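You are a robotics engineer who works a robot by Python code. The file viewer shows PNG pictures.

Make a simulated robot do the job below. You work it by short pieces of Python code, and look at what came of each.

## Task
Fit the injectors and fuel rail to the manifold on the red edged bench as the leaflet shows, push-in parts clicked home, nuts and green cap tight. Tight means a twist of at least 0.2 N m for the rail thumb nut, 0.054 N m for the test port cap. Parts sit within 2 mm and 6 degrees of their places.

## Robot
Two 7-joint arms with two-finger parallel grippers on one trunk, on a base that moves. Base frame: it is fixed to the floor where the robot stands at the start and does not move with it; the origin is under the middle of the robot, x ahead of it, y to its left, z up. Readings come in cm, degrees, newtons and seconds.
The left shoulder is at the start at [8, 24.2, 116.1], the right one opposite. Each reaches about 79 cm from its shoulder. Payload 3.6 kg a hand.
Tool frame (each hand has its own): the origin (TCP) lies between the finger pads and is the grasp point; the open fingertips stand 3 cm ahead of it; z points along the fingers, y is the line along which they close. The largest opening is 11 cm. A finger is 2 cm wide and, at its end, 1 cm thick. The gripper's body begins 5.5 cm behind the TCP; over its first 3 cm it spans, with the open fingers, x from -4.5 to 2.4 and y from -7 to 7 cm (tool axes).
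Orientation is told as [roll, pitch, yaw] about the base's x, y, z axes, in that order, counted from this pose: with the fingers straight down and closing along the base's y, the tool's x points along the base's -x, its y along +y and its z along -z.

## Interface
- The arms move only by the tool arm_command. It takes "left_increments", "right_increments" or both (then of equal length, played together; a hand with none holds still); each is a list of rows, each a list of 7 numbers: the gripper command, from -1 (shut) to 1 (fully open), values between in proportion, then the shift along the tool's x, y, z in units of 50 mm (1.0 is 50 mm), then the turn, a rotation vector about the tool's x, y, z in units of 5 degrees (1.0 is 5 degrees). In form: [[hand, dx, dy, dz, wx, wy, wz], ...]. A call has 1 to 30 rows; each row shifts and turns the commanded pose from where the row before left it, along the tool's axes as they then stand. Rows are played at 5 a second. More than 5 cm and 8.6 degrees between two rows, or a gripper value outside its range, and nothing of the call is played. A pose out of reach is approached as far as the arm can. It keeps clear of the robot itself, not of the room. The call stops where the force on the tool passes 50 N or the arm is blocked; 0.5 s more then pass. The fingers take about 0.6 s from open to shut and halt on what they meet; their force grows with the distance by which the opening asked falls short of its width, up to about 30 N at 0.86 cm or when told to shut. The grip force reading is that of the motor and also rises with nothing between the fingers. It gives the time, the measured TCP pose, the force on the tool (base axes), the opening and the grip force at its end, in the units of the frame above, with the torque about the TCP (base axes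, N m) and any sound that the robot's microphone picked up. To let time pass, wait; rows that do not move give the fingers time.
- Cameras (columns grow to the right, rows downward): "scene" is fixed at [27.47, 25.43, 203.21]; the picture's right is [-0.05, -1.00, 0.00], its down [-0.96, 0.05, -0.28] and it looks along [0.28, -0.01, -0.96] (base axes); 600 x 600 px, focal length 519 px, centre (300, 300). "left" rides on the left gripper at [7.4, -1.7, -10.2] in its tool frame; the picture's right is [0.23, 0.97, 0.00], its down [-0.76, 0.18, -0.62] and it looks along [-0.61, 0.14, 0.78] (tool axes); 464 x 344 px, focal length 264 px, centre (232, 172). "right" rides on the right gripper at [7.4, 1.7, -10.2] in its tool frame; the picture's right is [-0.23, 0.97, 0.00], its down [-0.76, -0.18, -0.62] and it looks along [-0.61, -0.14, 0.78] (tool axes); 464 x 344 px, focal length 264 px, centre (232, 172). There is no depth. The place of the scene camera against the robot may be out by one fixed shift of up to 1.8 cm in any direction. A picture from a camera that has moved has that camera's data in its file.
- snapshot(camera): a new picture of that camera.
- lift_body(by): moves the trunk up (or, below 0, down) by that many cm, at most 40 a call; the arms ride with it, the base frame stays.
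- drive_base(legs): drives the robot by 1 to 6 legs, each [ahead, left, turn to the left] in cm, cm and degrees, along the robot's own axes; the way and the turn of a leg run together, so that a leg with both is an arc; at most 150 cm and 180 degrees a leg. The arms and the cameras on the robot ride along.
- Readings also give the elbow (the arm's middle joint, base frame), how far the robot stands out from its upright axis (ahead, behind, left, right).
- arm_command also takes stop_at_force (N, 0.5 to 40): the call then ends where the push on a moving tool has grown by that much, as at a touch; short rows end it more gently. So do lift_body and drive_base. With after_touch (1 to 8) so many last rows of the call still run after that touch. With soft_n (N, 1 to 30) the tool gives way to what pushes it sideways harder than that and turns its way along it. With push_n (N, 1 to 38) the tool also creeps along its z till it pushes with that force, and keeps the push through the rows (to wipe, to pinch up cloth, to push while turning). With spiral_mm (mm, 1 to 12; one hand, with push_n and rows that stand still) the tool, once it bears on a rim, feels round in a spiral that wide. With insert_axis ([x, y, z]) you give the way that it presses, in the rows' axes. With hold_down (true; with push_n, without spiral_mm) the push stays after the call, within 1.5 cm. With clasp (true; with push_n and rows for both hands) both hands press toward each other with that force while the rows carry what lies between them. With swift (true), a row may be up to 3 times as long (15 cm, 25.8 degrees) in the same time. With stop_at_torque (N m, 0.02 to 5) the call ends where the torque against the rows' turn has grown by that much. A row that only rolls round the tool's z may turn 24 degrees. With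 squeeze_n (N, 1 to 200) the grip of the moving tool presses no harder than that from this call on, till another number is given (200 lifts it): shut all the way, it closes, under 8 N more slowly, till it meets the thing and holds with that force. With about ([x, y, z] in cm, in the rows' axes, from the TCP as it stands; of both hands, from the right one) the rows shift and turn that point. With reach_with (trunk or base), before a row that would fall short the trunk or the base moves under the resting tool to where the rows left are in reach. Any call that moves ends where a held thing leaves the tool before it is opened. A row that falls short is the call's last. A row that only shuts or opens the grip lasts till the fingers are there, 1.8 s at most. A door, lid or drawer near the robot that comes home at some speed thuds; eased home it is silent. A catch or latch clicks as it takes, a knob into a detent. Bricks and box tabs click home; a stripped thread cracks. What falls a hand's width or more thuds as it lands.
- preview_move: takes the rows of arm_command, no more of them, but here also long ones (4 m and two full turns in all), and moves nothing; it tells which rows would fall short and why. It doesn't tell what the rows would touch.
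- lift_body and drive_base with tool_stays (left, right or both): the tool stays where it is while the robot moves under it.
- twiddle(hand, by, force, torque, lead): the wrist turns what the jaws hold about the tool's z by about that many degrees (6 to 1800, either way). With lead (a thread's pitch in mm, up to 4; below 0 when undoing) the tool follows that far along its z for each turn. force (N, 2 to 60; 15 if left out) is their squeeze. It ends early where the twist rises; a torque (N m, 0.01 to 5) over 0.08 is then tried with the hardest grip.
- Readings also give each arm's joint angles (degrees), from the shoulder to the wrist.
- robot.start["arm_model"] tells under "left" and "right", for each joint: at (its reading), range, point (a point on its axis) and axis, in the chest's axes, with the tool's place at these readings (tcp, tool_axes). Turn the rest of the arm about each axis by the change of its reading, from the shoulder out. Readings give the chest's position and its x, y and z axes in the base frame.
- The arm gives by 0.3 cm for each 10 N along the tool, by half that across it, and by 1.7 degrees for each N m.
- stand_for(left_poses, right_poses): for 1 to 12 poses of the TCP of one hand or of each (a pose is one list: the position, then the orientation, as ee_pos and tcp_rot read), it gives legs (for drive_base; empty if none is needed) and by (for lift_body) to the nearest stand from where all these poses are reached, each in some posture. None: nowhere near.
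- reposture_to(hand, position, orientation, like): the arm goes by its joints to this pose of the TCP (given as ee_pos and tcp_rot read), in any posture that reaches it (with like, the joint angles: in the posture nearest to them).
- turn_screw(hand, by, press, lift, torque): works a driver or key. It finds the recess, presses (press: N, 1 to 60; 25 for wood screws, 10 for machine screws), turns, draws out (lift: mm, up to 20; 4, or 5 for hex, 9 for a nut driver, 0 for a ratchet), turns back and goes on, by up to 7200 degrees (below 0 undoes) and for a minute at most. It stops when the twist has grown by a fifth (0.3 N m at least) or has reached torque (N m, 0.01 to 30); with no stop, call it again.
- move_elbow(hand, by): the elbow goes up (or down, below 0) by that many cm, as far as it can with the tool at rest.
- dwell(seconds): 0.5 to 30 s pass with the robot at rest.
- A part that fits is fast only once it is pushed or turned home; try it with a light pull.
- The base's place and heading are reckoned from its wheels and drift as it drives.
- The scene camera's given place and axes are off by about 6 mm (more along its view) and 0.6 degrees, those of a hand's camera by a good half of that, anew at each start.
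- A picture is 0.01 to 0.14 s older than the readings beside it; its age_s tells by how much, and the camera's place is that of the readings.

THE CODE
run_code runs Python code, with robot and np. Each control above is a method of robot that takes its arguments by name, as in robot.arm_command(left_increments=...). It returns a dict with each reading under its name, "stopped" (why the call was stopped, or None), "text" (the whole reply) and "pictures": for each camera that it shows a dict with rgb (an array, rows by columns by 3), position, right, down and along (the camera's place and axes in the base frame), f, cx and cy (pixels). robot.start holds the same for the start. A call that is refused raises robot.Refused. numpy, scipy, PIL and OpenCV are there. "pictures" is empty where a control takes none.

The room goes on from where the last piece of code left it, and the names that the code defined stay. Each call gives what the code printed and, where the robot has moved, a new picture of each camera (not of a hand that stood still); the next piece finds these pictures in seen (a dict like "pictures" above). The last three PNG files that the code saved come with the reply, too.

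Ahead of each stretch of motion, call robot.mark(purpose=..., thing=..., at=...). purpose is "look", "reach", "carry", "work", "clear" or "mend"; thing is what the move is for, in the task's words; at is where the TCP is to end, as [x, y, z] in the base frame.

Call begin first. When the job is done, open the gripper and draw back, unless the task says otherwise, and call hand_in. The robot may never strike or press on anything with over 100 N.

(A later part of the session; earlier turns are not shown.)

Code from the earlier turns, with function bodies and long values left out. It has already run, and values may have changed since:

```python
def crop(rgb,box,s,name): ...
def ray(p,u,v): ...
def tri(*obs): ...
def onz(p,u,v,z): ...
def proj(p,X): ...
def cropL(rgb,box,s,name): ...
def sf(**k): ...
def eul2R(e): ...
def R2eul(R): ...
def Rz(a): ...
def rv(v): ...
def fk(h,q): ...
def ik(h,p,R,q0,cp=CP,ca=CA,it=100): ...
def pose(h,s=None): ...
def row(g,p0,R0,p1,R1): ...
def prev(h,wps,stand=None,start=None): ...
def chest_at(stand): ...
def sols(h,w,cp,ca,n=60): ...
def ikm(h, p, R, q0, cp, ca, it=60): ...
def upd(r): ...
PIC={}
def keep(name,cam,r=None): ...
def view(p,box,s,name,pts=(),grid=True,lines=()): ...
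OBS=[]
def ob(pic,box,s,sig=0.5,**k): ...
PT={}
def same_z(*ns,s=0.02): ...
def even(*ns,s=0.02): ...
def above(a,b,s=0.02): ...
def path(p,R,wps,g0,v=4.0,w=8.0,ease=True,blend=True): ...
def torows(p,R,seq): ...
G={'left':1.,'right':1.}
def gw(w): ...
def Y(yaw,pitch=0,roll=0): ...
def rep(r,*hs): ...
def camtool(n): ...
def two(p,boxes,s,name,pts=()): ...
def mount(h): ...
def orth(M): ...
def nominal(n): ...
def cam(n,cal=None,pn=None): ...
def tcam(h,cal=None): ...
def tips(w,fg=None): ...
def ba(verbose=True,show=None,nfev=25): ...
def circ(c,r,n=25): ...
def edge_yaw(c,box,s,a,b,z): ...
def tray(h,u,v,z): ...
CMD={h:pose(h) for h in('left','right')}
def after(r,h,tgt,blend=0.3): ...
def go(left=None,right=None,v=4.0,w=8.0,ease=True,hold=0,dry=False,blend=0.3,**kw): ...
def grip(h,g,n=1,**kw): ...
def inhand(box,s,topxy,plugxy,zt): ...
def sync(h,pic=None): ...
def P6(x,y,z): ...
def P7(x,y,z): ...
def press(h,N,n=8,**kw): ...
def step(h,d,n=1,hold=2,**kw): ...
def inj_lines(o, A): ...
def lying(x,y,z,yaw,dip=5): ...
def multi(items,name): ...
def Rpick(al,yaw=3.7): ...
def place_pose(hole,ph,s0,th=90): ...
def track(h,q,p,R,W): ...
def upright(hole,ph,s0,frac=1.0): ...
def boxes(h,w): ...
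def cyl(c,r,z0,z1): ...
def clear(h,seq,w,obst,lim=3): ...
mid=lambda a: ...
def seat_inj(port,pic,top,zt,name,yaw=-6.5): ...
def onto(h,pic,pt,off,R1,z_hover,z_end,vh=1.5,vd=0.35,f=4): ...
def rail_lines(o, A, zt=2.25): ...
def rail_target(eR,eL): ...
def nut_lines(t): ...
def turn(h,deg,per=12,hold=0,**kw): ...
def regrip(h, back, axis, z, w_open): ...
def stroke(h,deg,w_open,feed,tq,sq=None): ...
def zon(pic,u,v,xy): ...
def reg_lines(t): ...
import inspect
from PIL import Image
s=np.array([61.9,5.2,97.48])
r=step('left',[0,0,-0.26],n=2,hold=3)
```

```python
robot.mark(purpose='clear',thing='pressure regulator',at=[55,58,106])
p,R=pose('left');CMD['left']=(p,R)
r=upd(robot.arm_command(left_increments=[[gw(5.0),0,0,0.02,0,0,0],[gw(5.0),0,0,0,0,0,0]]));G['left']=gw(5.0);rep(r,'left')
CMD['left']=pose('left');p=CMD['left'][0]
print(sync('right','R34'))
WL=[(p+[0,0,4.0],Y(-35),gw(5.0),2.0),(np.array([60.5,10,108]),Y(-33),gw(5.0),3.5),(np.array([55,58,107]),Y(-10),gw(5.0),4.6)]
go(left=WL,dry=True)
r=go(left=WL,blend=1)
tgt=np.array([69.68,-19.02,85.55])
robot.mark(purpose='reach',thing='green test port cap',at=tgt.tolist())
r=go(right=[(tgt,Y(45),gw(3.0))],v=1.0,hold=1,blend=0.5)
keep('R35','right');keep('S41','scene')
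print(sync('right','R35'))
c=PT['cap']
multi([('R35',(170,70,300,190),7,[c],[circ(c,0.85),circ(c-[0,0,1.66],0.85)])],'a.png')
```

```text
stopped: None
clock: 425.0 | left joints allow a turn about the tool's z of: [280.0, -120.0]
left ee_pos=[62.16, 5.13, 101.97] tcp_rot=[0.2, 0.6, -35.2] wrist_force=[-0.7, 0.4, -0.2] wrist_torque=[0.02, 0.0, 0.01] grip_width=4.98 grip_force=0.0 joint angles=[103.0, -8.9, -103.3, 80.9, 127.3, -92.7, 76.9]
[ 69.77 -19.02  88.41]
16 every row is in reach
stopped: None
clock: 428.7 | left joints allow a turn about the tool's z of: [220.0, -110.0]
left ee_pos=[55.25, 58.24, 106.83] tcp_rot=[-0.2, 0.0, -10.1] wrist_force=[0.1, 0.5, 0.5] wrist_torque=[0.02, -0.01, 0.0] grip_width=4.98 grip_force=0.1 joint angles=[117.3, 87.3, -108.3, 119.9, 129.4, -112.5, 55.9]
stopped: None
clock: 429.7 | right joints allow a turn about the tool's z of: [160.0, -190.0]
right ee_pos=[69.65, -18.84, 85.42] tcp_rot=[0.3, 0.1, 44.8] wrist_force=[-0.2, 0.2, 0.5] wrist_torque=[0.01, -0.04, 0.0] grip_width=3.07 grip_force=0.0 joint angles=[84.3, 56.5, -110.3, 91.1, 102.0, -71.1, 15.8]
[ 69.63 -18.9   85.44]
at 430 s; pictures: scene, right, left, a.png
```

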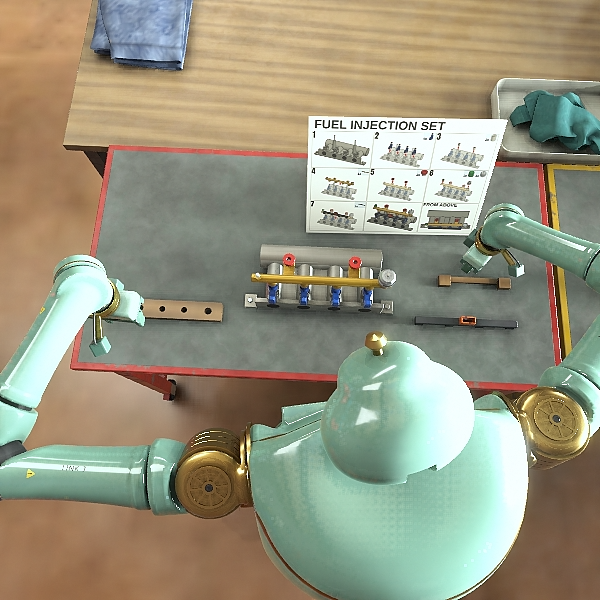

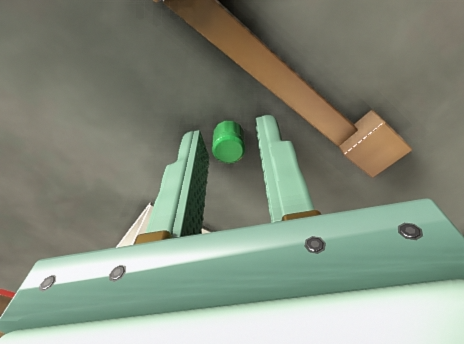

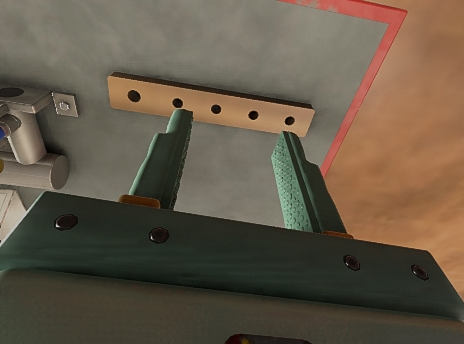

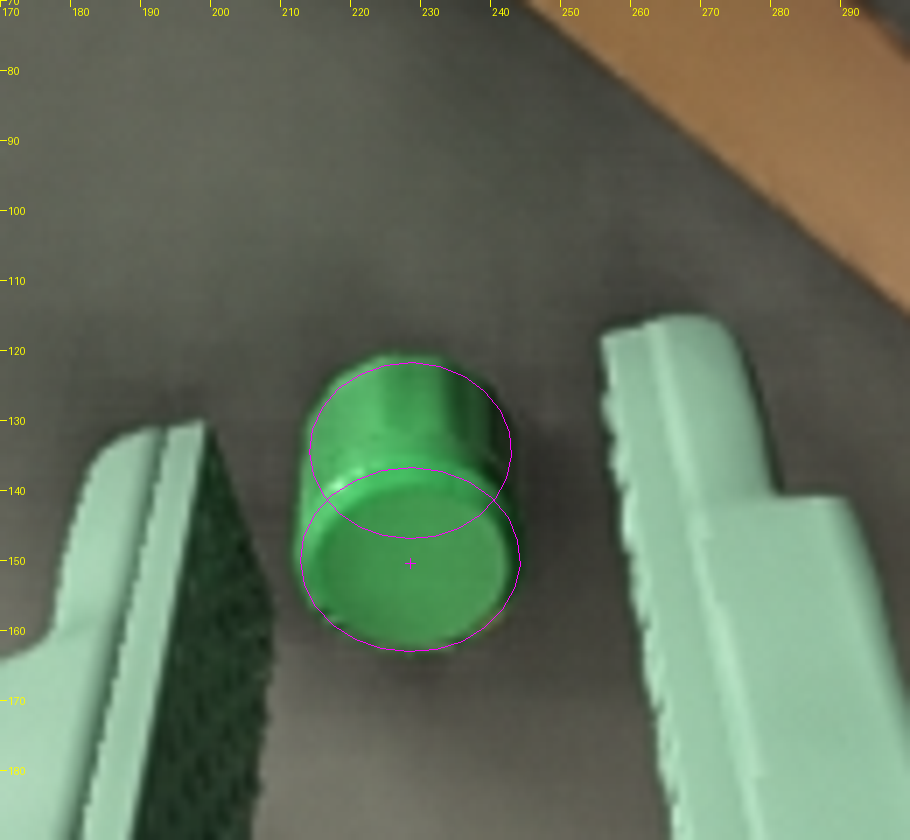

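```python
r=grip('right',-1,n=2)
keep('R36','right')
print(sync('right','R36'))
multi([('R36',(170,70,300,190),7,[c],[circ(c,0.85),circ(c-[0,0,1.66],0.85)])],'a.png')
p,R=CMD['right']
for yw in (30,45,60):
    W=[(p+[0,0,2.0],R,-1,1.5),(np.array([69,-14,97]),Y(45),-1,3.5),(np.array([68.5,-2,104]),Y(45),-1,4),(np.array([66.5,26,103.5]),Y(yw),-1,4),(np.array([65.14,32.7,102.5]),Y(yw),-1,2.5),(np.array([65.14,32.7,99.7]),Y(yw),-1,2.5),(np.array([65.14,32.7,99.7]),Y(yw-70),-1,2.5)]
    go(right=W,dry=True)
```

```text
stopped: None
clock: 430.5 | right joints allow a turn about the tool's z of: [160.0, -190.0]
right ee_pos=[69.65, -18.83, 85.38] tcp_rot=[0.0, -0.1, 44.8] wrist_force=[1.1, -1.0, -0.7] wrist_torque=[-0.02, 0.01, 0.0] grip_width=1.71 grip_force=29.9 joint angles=[84.2, 56.6, -110.3, 91.4, 101.3, -70.6, 16.1]
[ 69.59 -18.86  85.41]
29 every row is in reach
29 every row is in reach
29 every row is in reach
at 431 s; pictures: scene, right, a.png
```

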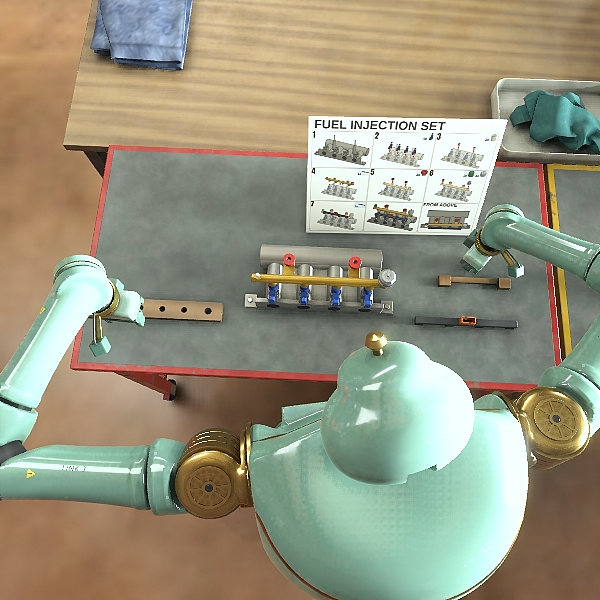

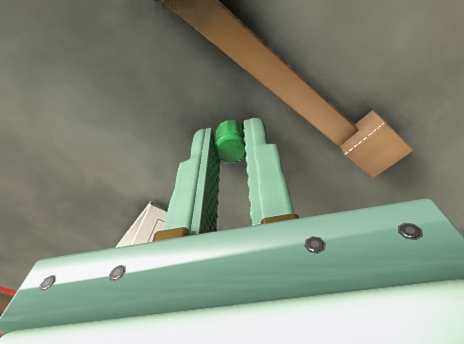

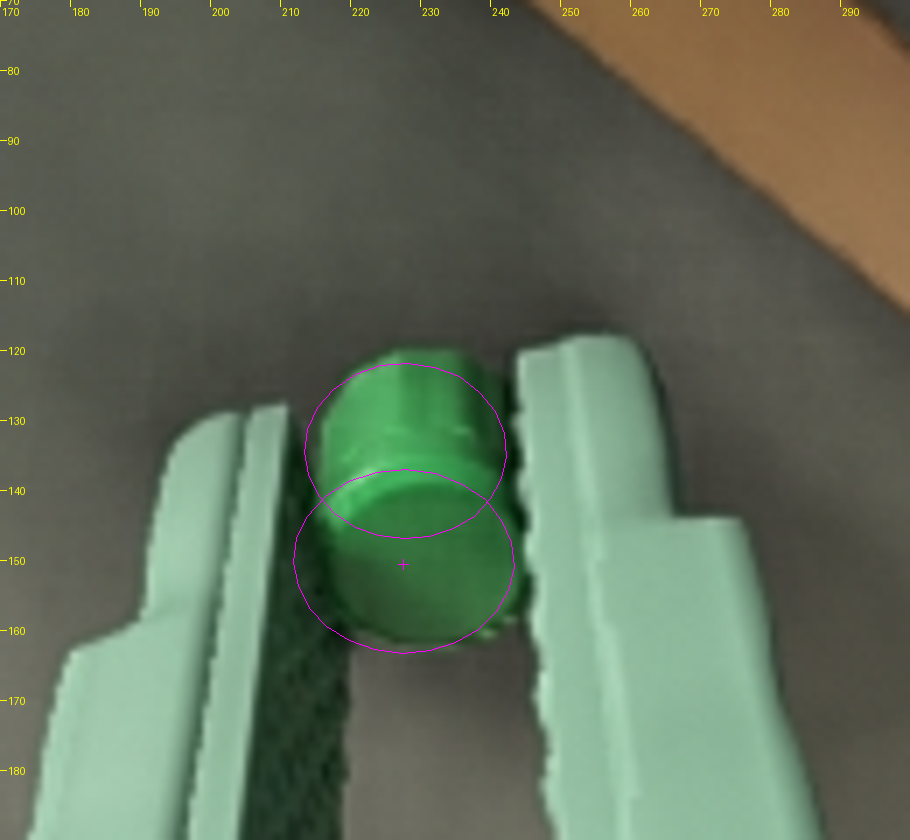

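```python
capT=tray('right',230.7,149.7,85.40-83.73);print('cap in tool',capT)
robot.mark(purpose='carry',thing='green test port cap',at=[65.14,32.7,100.3])
Rt=Y(50);off=Rt@np.array([capT[0],0,0]);tp=PT['tpF']
W=[(p+[0,0,2.0],R,-1,1.5),(np.array([69,-14,97]),Y(45),-1,3.5),(np.array([68.5,-2,104]),Y(45),-1,4),(np.array([66.5,26,103.5]),Rt,-1,4),(np.array([tp[0]-off[0],tp[1]-off[1],102.9]),Rt,-1,2.0)]
r=go(right=W,hold=1,blend=1)
keep('R37','right')
print(sync('right','R37'))
multi([('R37',(170,60,300,190),7,[tp],[circ(tp,0.35),circ(tp-[0,0,1.0],0.35)])],'a.png')
```

```text
cap in tool [ 0.09 -0.01  1.67]
stopped: None
clock: 435.2 | right joints allow a turn about the tool's z of: [120.0, -240.0]
right ee_pos=[64.97, 33.0, 102.88] tcp_rot=[0.1, 0.0, 50.2] wrist_force=[-0.8, 0.4, 0.2] wrist_torque=[0.0, 0.03, 0.02] grip_width=1.71 grip_force=29.7 joint angles=[101.7, -20.7, -103.0, 55.4, 132.5, -96.8, 56.9]
[ 64.94  32.97 102.83]
at 435 s; pictures: scene, right, a.png
```

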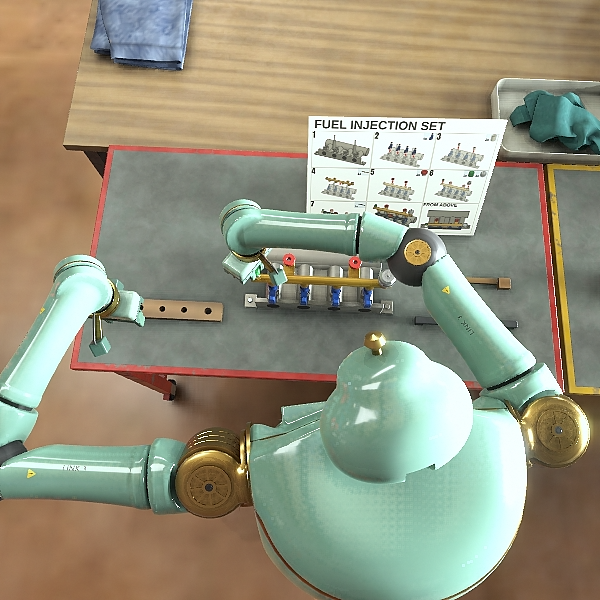

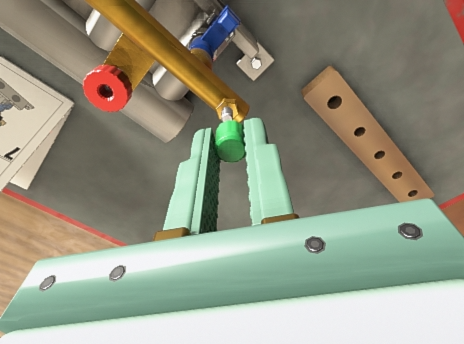

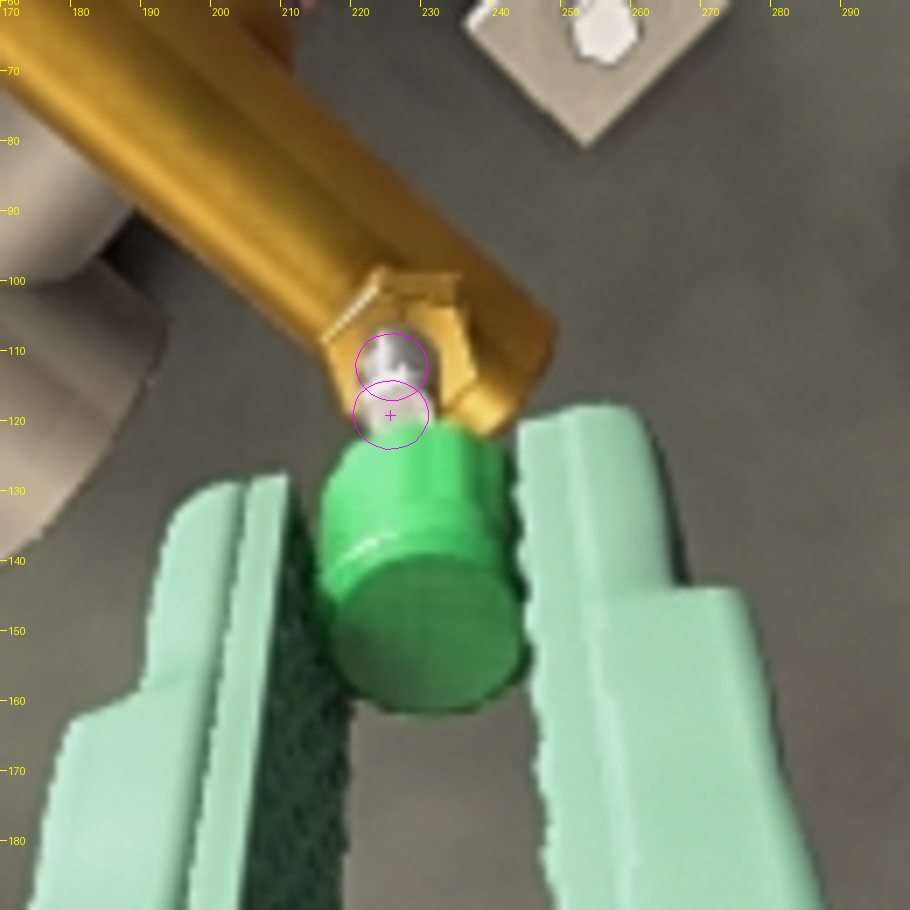

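```python
sT=tray('right',226.6,119.2,102.85-97.48);print('stud in tool',sT)
p,R=CMD['right'];d=R@np.array([sT[0]-capT[0],sT[1]-capT[1],0]);print(d,p+d)
d=0.8*d
a=p+d
r=go(right=[(np.array([a[0],a[1],101.4]),Y(50),-1,0.6),(np.array([a[0],a[1],99.7]),Y(50),-1,0.3)],stop_at_force=3,blend=0.5)
keep('R38','right')
print(sync('right','R38'))
multi([('R38',(170,60,300,190),7,[tp],[circ(tp,0.35),circ(tp-[0,0,1.0],0.35)])],'a.png')
```

```text
stud in tool [ 0.07 -0.29  5.37]
[ 0.23 -0.16 -0.  ] [ 65.17  32.81 102.83]
stopped: stopped in row 8 (right hand): the force on the tool changed by as much as was asked; the commanded pose now lies on the row's line, as far along as the tool got
clock: 437.2 | right joints allow a turn about the tool's z of: [120.0, -240.0] | stopped in row 8 (right hand): the force on the tool changed by as much as was asked; the commanded pose now lies on the row's line, as far along as the tool got
right ee_pos=[65.22, 32.4, 100.98] tcp_rot=[0.1, 0.0, 50.2] wrist_force=[0.4, 0.4, 0.0] wrist_torque=[0.03, 0.03, 0.01] grip_width=1.71 grip_force=30.2 joint angles=[99.3, -20.3, -103.9, 55.4, 130.0, -95.0, 56.0]
[ 65.17  32.5  100.96]
at 437 s; pictures: scene, right, a.png
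```

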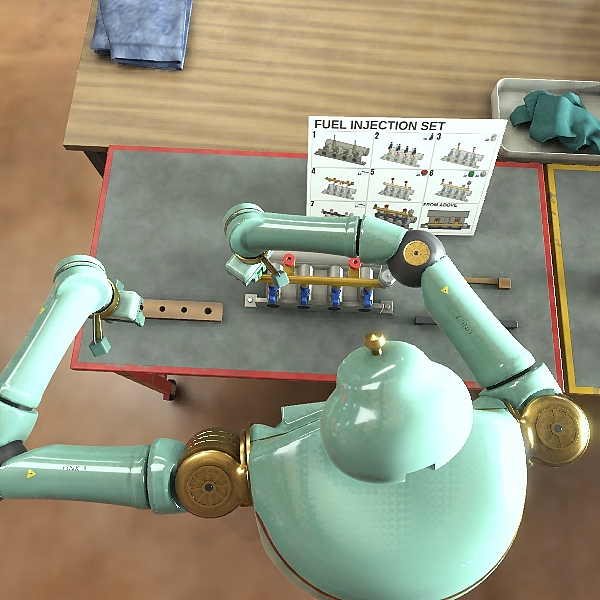

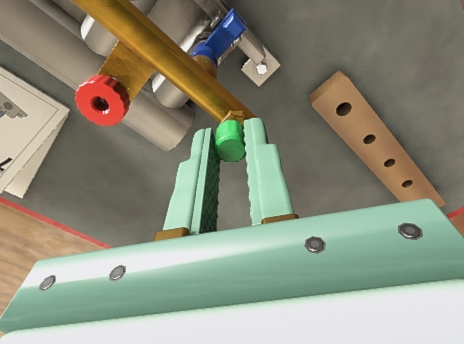

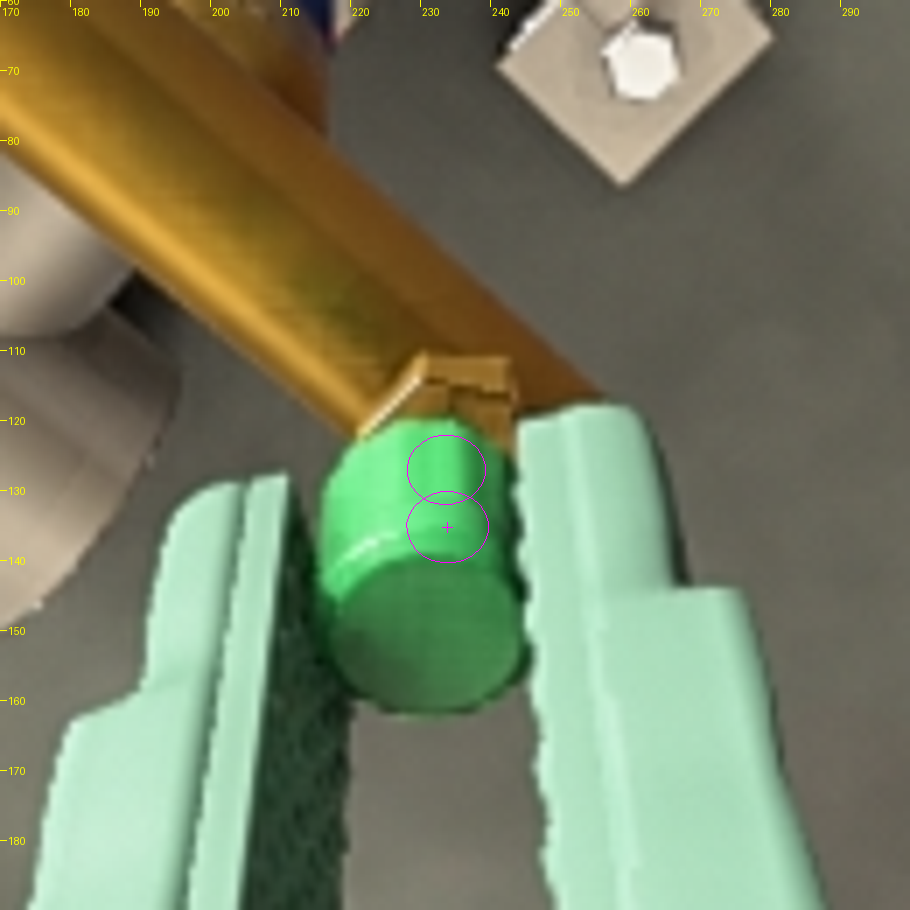

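```python
p,R=CMD['right']
r=go(right=[(p+[0,0.28,0.03],R,-1,0.15)],hold=1,blend=0.5)
keep('R39','right')
print(sync('right','R39'))
multi([('R39',(170,60,300,190),7,[tp],[circ(tp,0.35),circ(tp-[0,0,1.0],0.35)])],'a.png')
r=press('right',6,n=6,spiral_mm=2.5)
keep('R40','right')
print(sync('right','R40'))
multi([('R40',(170,60,300,190),7,[tp],[circ(tp,0.35),circ(tp-[0,0,1.0],0.35)])],'b.png')
```

```text
stopped: None
clock: 438.3 | right joints allow a turn about the tool's z of: [120.0, -240.0]
right ee_pos=[65.42, 32.81, 101.02] tcp_rot=[0.1, 0.1, 50.1] wrist_force=[-0.1, -0.4, 0.4] wrist_torque=[-0.01, 0.0, -0.01] grip_width=1.71 grip_force=30.5 joint angles=[99.2, -20.9, -103.8, 54.3, 130.2, -95.4, 55.7]
[ 65.35  32.82 100.97]
stopped: stopped in row 6 (right hand): it sank and bears again, or is held from two sides; the commanded pose is now the measured one
clock: 442.2 | right joints allow a turn about the tool's z of: [120.0, -240.0] | the right tool went since the first touch: [-0.11, -0.08, -0.67] | stopped in row 6 (right hand): it sank and bears again, or is held from two sides; the commanded pose is now the measured one
right ee_pos=[65.28, 32.75, 100.22] tcp_rot=[0.0, 0.1, 50.1] wrist_force=[-0.9, 0.0, 0.5] wrist_torque=[-0.03, 0.02, -0.02] grip_width=1.71 grip_force=29.5 joint angles=[98.2, -21.0, -104.1, 54.2, 129.3, -95.1, 55.8]
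[ 65.19  32.75 100.16]
at 442 s; pictures: scene, right, a.png, b.png
```

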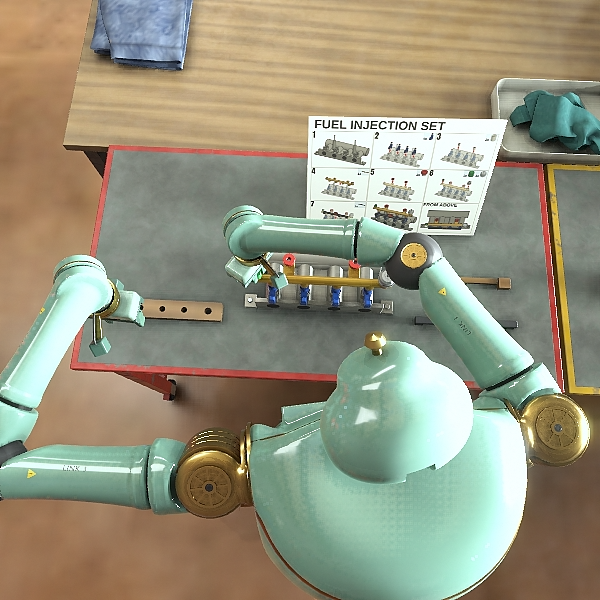

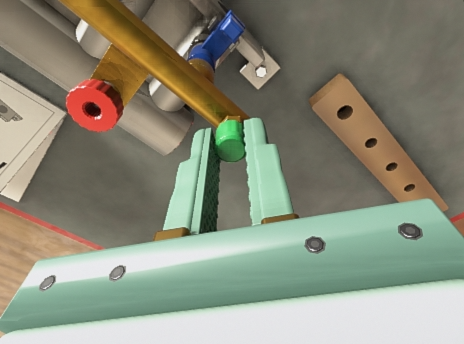

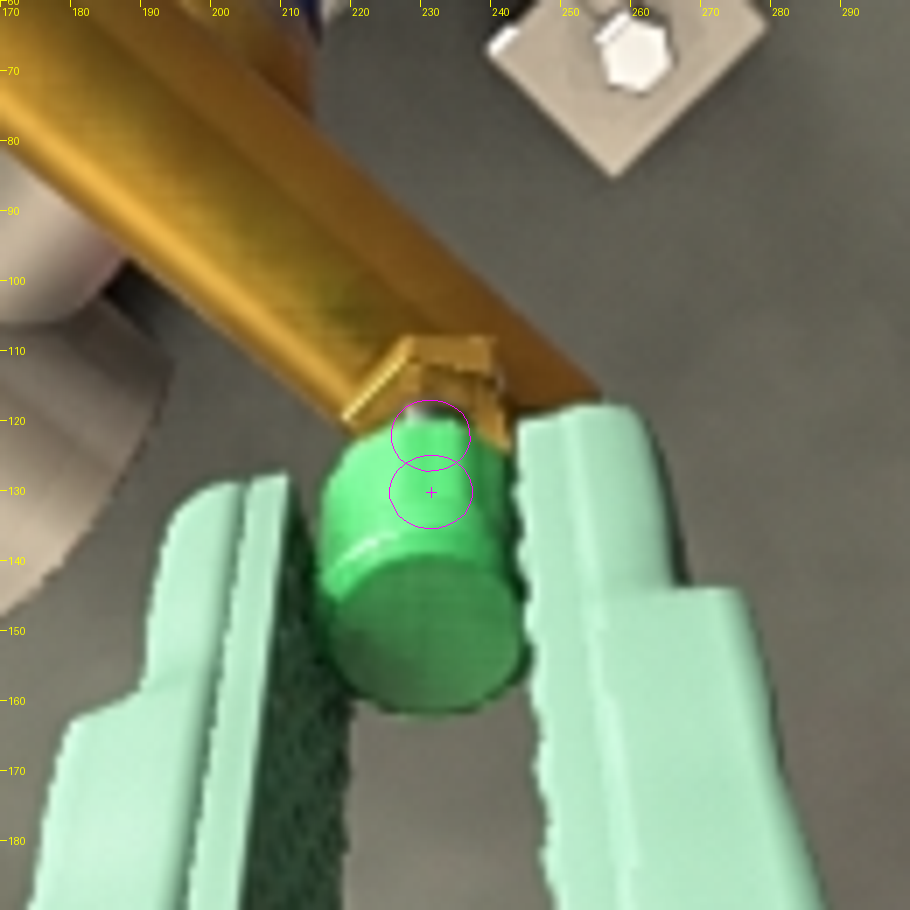

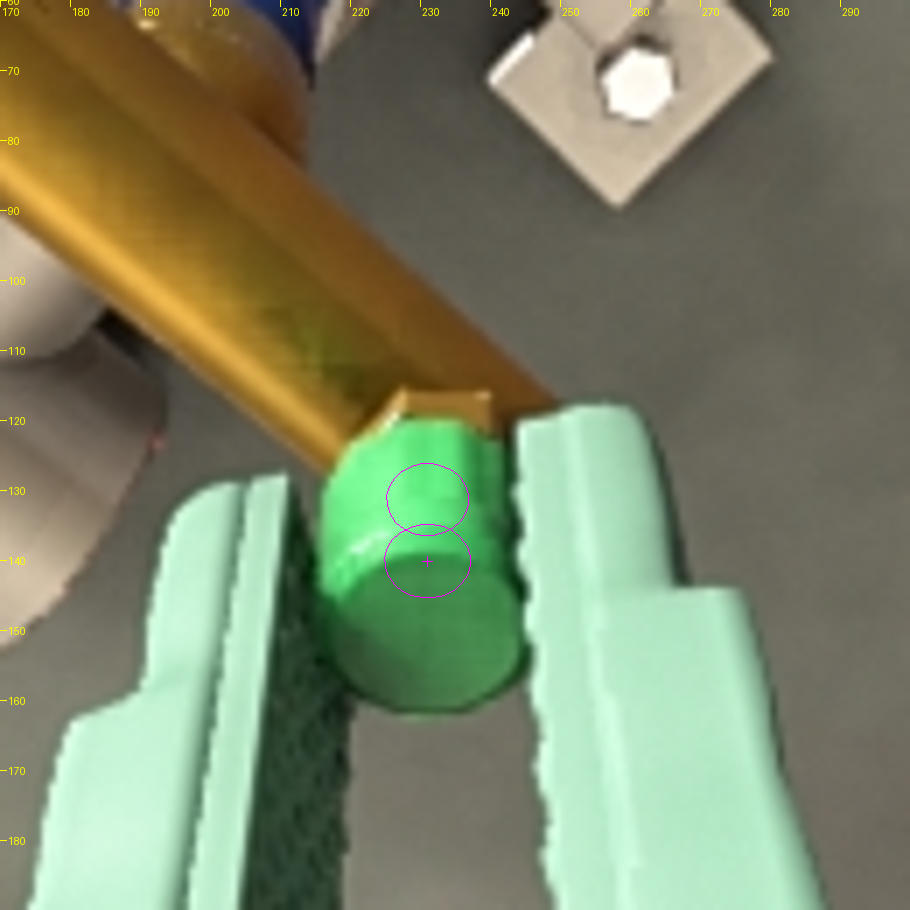

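```python
robot.mark(purpose='work',thing='green test port cap',at=[65.2,32.75,99.9])
r=turn('right',100,per=12,hold=1,push_n=4,stop_at_torque=0.08,about=[0.07,0,0])
keep('R41','right')
print(sync('right','R41'))
multi([('R41',(170,60,300,190),7,[tp],[circ(tp,0.35),circ(tp-[0,0,1.0],0.35)])],'a.png')
```

```text
stopped: None
clock: 444.4 | right joints allow a turn about the tool's z of: [20.0, -340.0]
right ee_pos=[65.21, 32.49, 100.18] tcp_rot=[0.0, 0.3, -49.8] wrist_force=[-2.3, -0.7, 2.1] wrist_torque=[-0.01, 0.01, 0.01] grip_width=1.71 grip_force=30.0 joint angles=[106.5, -23.4, -117.6, 54.9, 141.9, -83.9, 148.4]
[ 65.15  32.56 100.16]
at 444 s; pictures: scene, right, a.png
```

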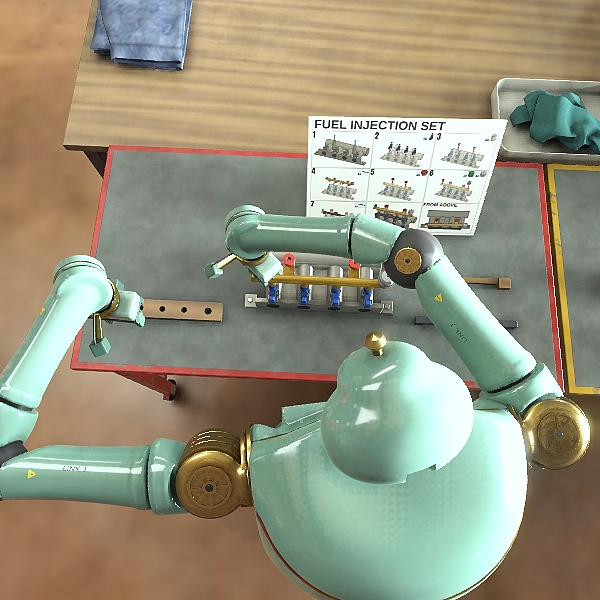

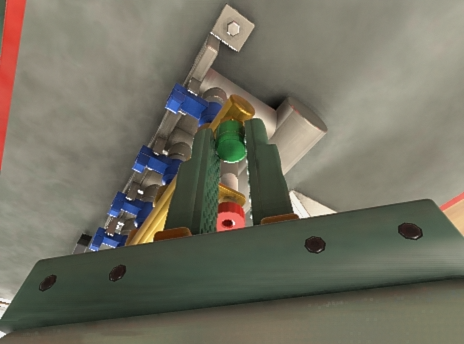

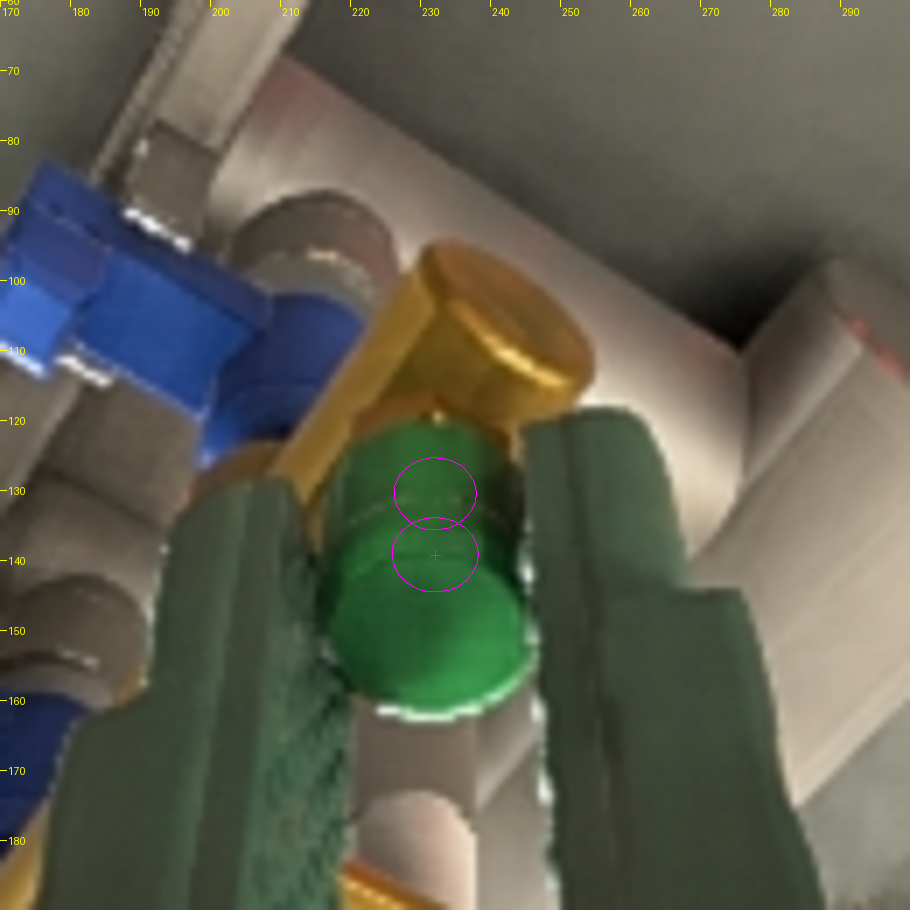

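```python
r=upd(robot.twiddle(hand='right',by=1440,force=16,torque=0.08,lead=1.0));rep(r,'right')
keep('R42','right')
print(sync('right','R42'))
multi([('R42',(170,60,300,190),7,[tp],[circ(tp,0.35),circ(tp-[0,0,1.0],0.35)])],'a.png')
```

```text
stopped: the twist at the wrist rose to the torque asked for
clock: 511.0 | fingers rolled: 961.0 | strokes: 8 | stopped: the twist at the wrist rose to the torque asked for
right ee_pos=[65.12, 32.61, 99.9] tcp_rot=[0.4, 0.8, 95.7] wrist_force=[0.4, 0.3, -0.8] wrist_torque=[0.02, 0.0, 0.01] grip_width=2.84 grip_force=0.1 joint angles=[80.3, -21.2, -76.1, 53.8, 107.7, -120.2, 20.4]
[65.08 32.59 99.86]
at 511 s; pictures: scene, right, a.png
```

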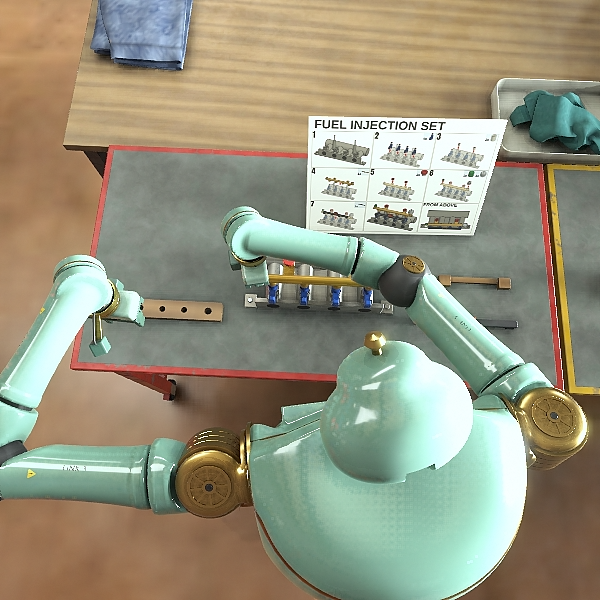

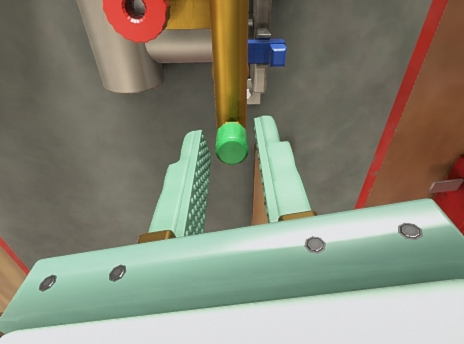

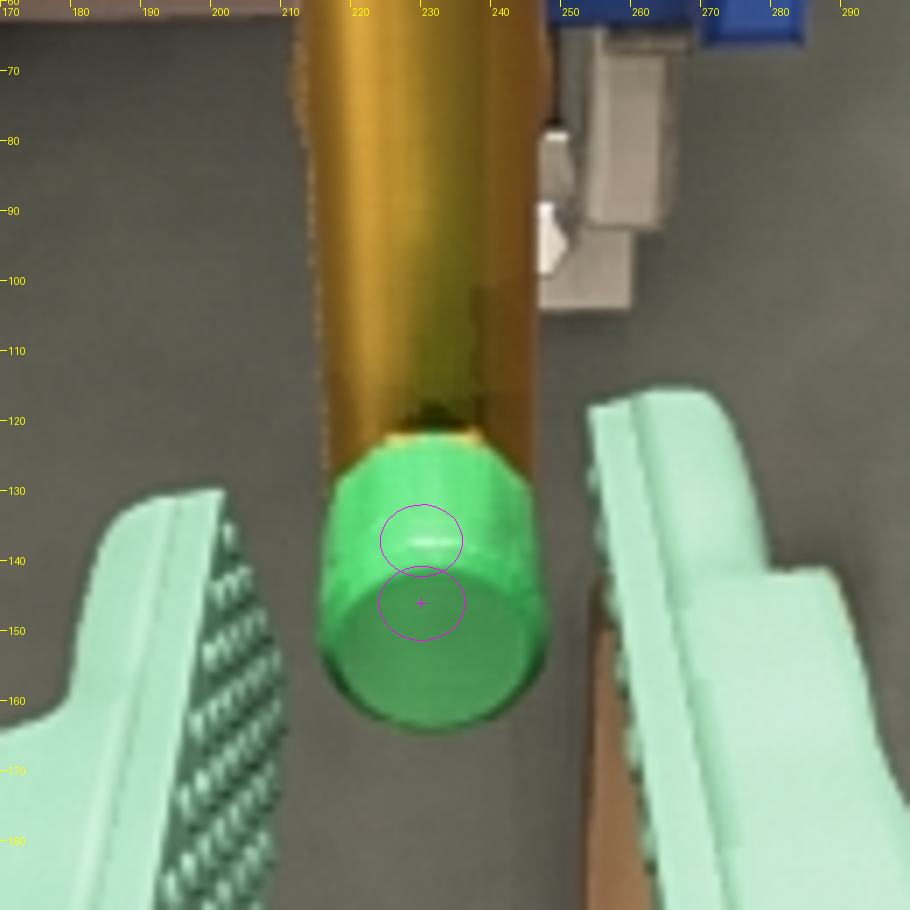

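```python
G['right']=gw(2.84)
o=PT['orange']
out=[]
for n in PIC:
    try:
        c_=cam(n);d=(o-c_['position']);z=d@c_['along']
        if z>1:
            u,v=proj(c_,o)
            if 0<u<c_['rgb'].shape[1] and 0<v<c_['rgb'].shape[0]: out.append((round(float(np.linalg.norm(d)),1),n,int(u),int(v),np.round(c_['position'],1).tolist()))
    except Exception as e: print(n,e)
for x in sorted(out)[:25]: print(x)
Image.fromarray(PIC['L43']['rgb']).crop((0,0,200,120)).resize((1200,720),Image.BICUBIC).save('a.png')
Image.fromarray(PIC['L43']['rgb']).crop((190,130,430,260)).rotate(180).resize((1200,650),Image.BICUBIC).save('b.png')
```

```text
(15.7, 'R16', 358, 201, [57.8, -26.8, 95.9])
(17.1, 'R5', 347, 228, [41.0, -17.3, 95.7])
(18.6, 'R4', 332, 184, [41.7, -17.5, 98.8])
(18.8, 'R15', 334, 160, [57.7, -27.1, 99.9])
(23.5, 'R3', 299, 74, [46.2, -18.0, 107.5])
(35.1, 'L45', 16, 78, [54.7, 7.9, 112.3])
(35.7, 'L44', 22, 73, [54.6, 7.8, 113.1])
(37.8, 'L43', 34, 65, [54.4, 8.0, 115.7])
(38.2, 'R2', 84, 42, [52.1, 3.1, 119.2])
(41.7, 'R32', 71, 226, [63.5, 18.4, 109.0])
(43.1, 'R31', 140, 253, [66.2, 19.2, 109.1])
(43.5, 'R33', 80, 207, [63.5, 18.5, 112.0])
(43.6, 'R30', 170, 255, [67.5, 19.3, 109.4])
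(52.8, 'R0', 161, 174, [26.9, 5.7, 125.5])
(54.2, 'L34', 447, 254, [76.0, 28.7, 109.6])
(55.3, 'L37', 133, 293, [67.4, 33.5, 109.1])
(56.8, 'L38', 137, 278, [67.3, 33.6, 112.2])
(60.2, 'R1', 29, 57, [48.5, 21.1, 133.4])
(60.4, 'R41', 61, 286, [61.6, 39.7, 110.4])
(126.8, 'S0', 468, 320, [28.0, 25.9, 202.7])
(126.8, 'S40', 468, 320, [27.8, 25.7, 202.7])
(126.8, 'S41', 468, 320, [27.8, 25.7, 202.7])
at 511 s; pictures: a.png, b.png
```

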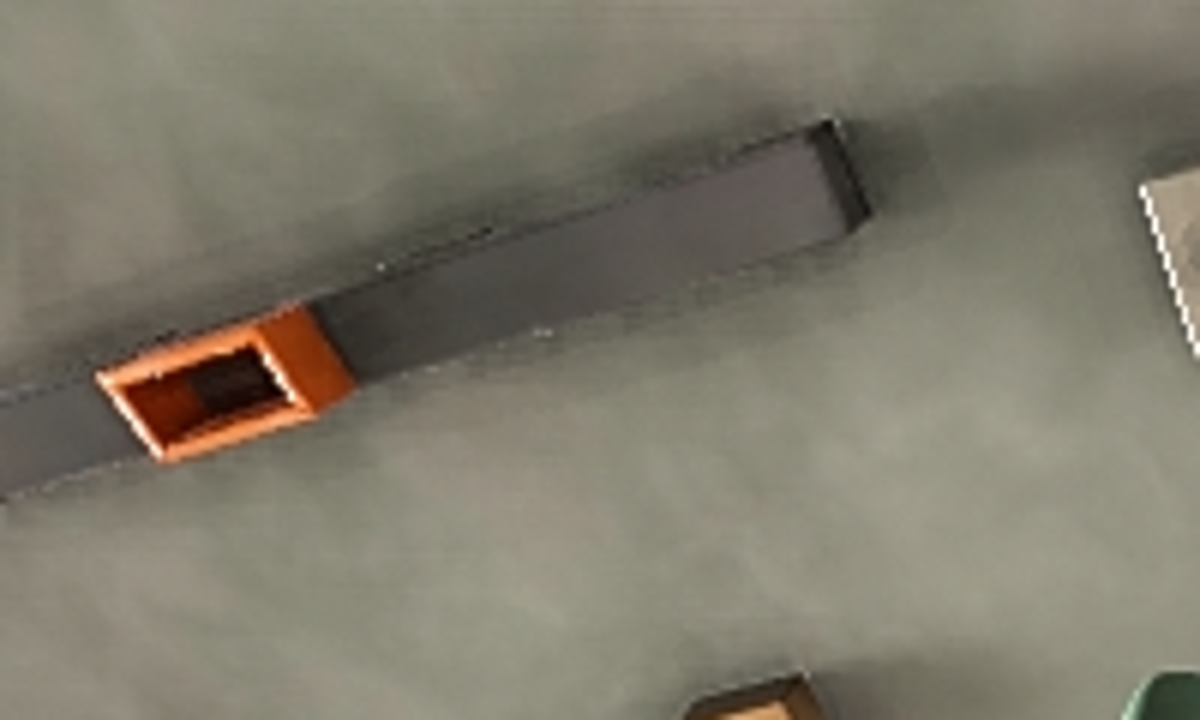

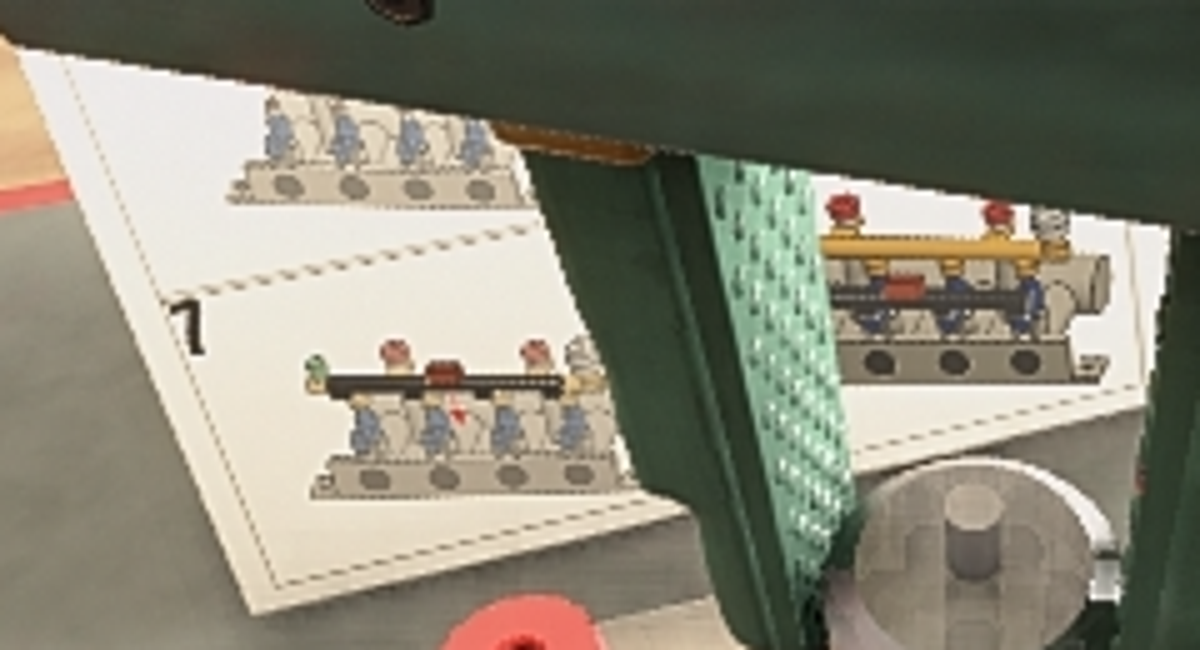

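```python
view(PIC['R3'],(130,0,464,170),3.5,'a.png')
view(PIC['R4'],(150,100,464,260),3.7,'b.png')
view(PIC['R15'],(200,0,464,260),3.7,'c.png')
print([ (o[0],o[1],round(o[2],1),round(o[3],1)) for o in OBS if o[1]=='orange'])
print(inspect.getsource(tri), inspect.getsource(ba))
```

```text
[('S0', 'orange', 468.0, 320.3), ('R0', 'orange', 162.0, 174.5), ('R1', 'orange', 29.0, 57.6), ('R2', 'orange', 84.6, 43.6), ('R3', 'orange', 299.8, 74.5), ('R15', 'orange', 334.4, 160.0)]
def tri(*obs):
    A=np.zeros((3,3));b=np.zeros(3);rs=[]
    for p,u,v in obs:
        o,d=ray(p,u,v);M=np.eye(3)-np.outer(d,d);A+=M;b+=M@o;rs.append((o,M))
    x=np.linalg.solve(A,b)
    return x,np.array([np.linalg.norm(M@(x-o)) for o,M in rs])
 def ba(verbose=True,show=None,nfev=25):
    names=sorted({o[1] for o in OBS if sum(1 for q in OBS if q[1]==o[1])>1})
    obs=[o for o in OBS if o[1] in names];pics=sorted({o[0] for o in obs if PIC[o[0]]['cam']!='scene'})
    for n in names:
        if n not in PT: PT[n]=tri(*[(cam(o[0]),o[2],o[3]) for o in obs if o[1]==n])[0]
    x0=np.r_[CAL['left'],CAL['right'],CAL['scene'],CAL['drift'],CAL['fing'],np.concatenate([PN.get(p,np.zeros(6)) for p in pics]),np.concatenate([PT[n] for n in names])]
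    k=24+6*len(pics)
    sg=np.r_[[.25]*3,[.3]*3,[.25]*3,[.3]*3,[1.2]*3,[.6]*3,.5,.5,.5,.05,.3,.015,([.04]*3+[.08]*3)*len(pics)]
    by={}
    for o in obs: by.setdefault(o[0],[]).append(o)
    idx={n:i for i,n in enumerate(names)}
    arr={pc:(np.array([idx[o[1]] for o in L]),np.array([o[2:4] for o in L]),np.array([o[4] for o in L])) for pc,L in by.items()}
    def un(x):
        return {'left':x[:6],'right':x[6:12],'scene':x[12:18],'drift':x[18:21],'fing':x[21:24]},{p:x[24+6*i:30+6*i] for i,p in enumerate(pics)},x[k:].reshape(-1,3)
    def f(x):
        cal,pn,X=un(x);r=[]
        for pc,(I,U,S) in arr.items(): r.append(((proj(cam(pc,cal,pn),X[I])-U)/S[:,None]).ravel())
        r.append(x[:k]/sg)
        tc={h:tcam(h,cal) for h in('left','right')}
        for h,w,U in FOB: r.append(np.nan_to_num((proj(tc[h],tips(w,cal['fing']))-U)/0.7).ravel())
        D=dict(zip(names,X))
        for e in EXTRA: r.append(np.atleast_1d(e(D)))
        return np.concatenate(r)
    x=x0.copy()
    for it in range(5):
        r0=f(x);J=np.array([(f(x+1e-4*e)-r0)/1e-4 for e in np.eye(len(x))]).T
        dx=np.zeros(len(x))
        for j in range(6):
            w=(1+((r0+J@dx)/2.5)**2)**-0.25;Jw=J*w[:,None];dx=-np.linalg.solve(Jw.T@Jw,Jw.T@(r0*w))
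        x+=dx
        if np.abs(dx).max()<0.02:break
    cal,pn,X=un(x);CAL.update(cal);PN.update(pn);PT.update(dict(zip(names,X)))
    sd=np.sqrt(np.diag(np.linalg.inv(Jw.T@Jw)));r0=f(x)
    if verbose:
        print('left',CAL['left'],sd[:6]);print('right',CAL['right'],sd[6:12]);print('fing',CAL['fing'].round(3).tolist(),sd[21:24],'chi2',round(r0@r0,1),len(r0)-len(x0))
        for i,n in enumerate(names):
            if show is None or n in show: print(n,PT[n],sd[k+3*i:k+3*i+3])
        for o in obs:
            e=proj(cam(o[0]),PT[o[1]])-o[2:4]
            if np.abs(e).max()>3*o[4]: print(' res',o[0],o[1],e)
at 511 s; pictures: a.png, b.png, c.png
```

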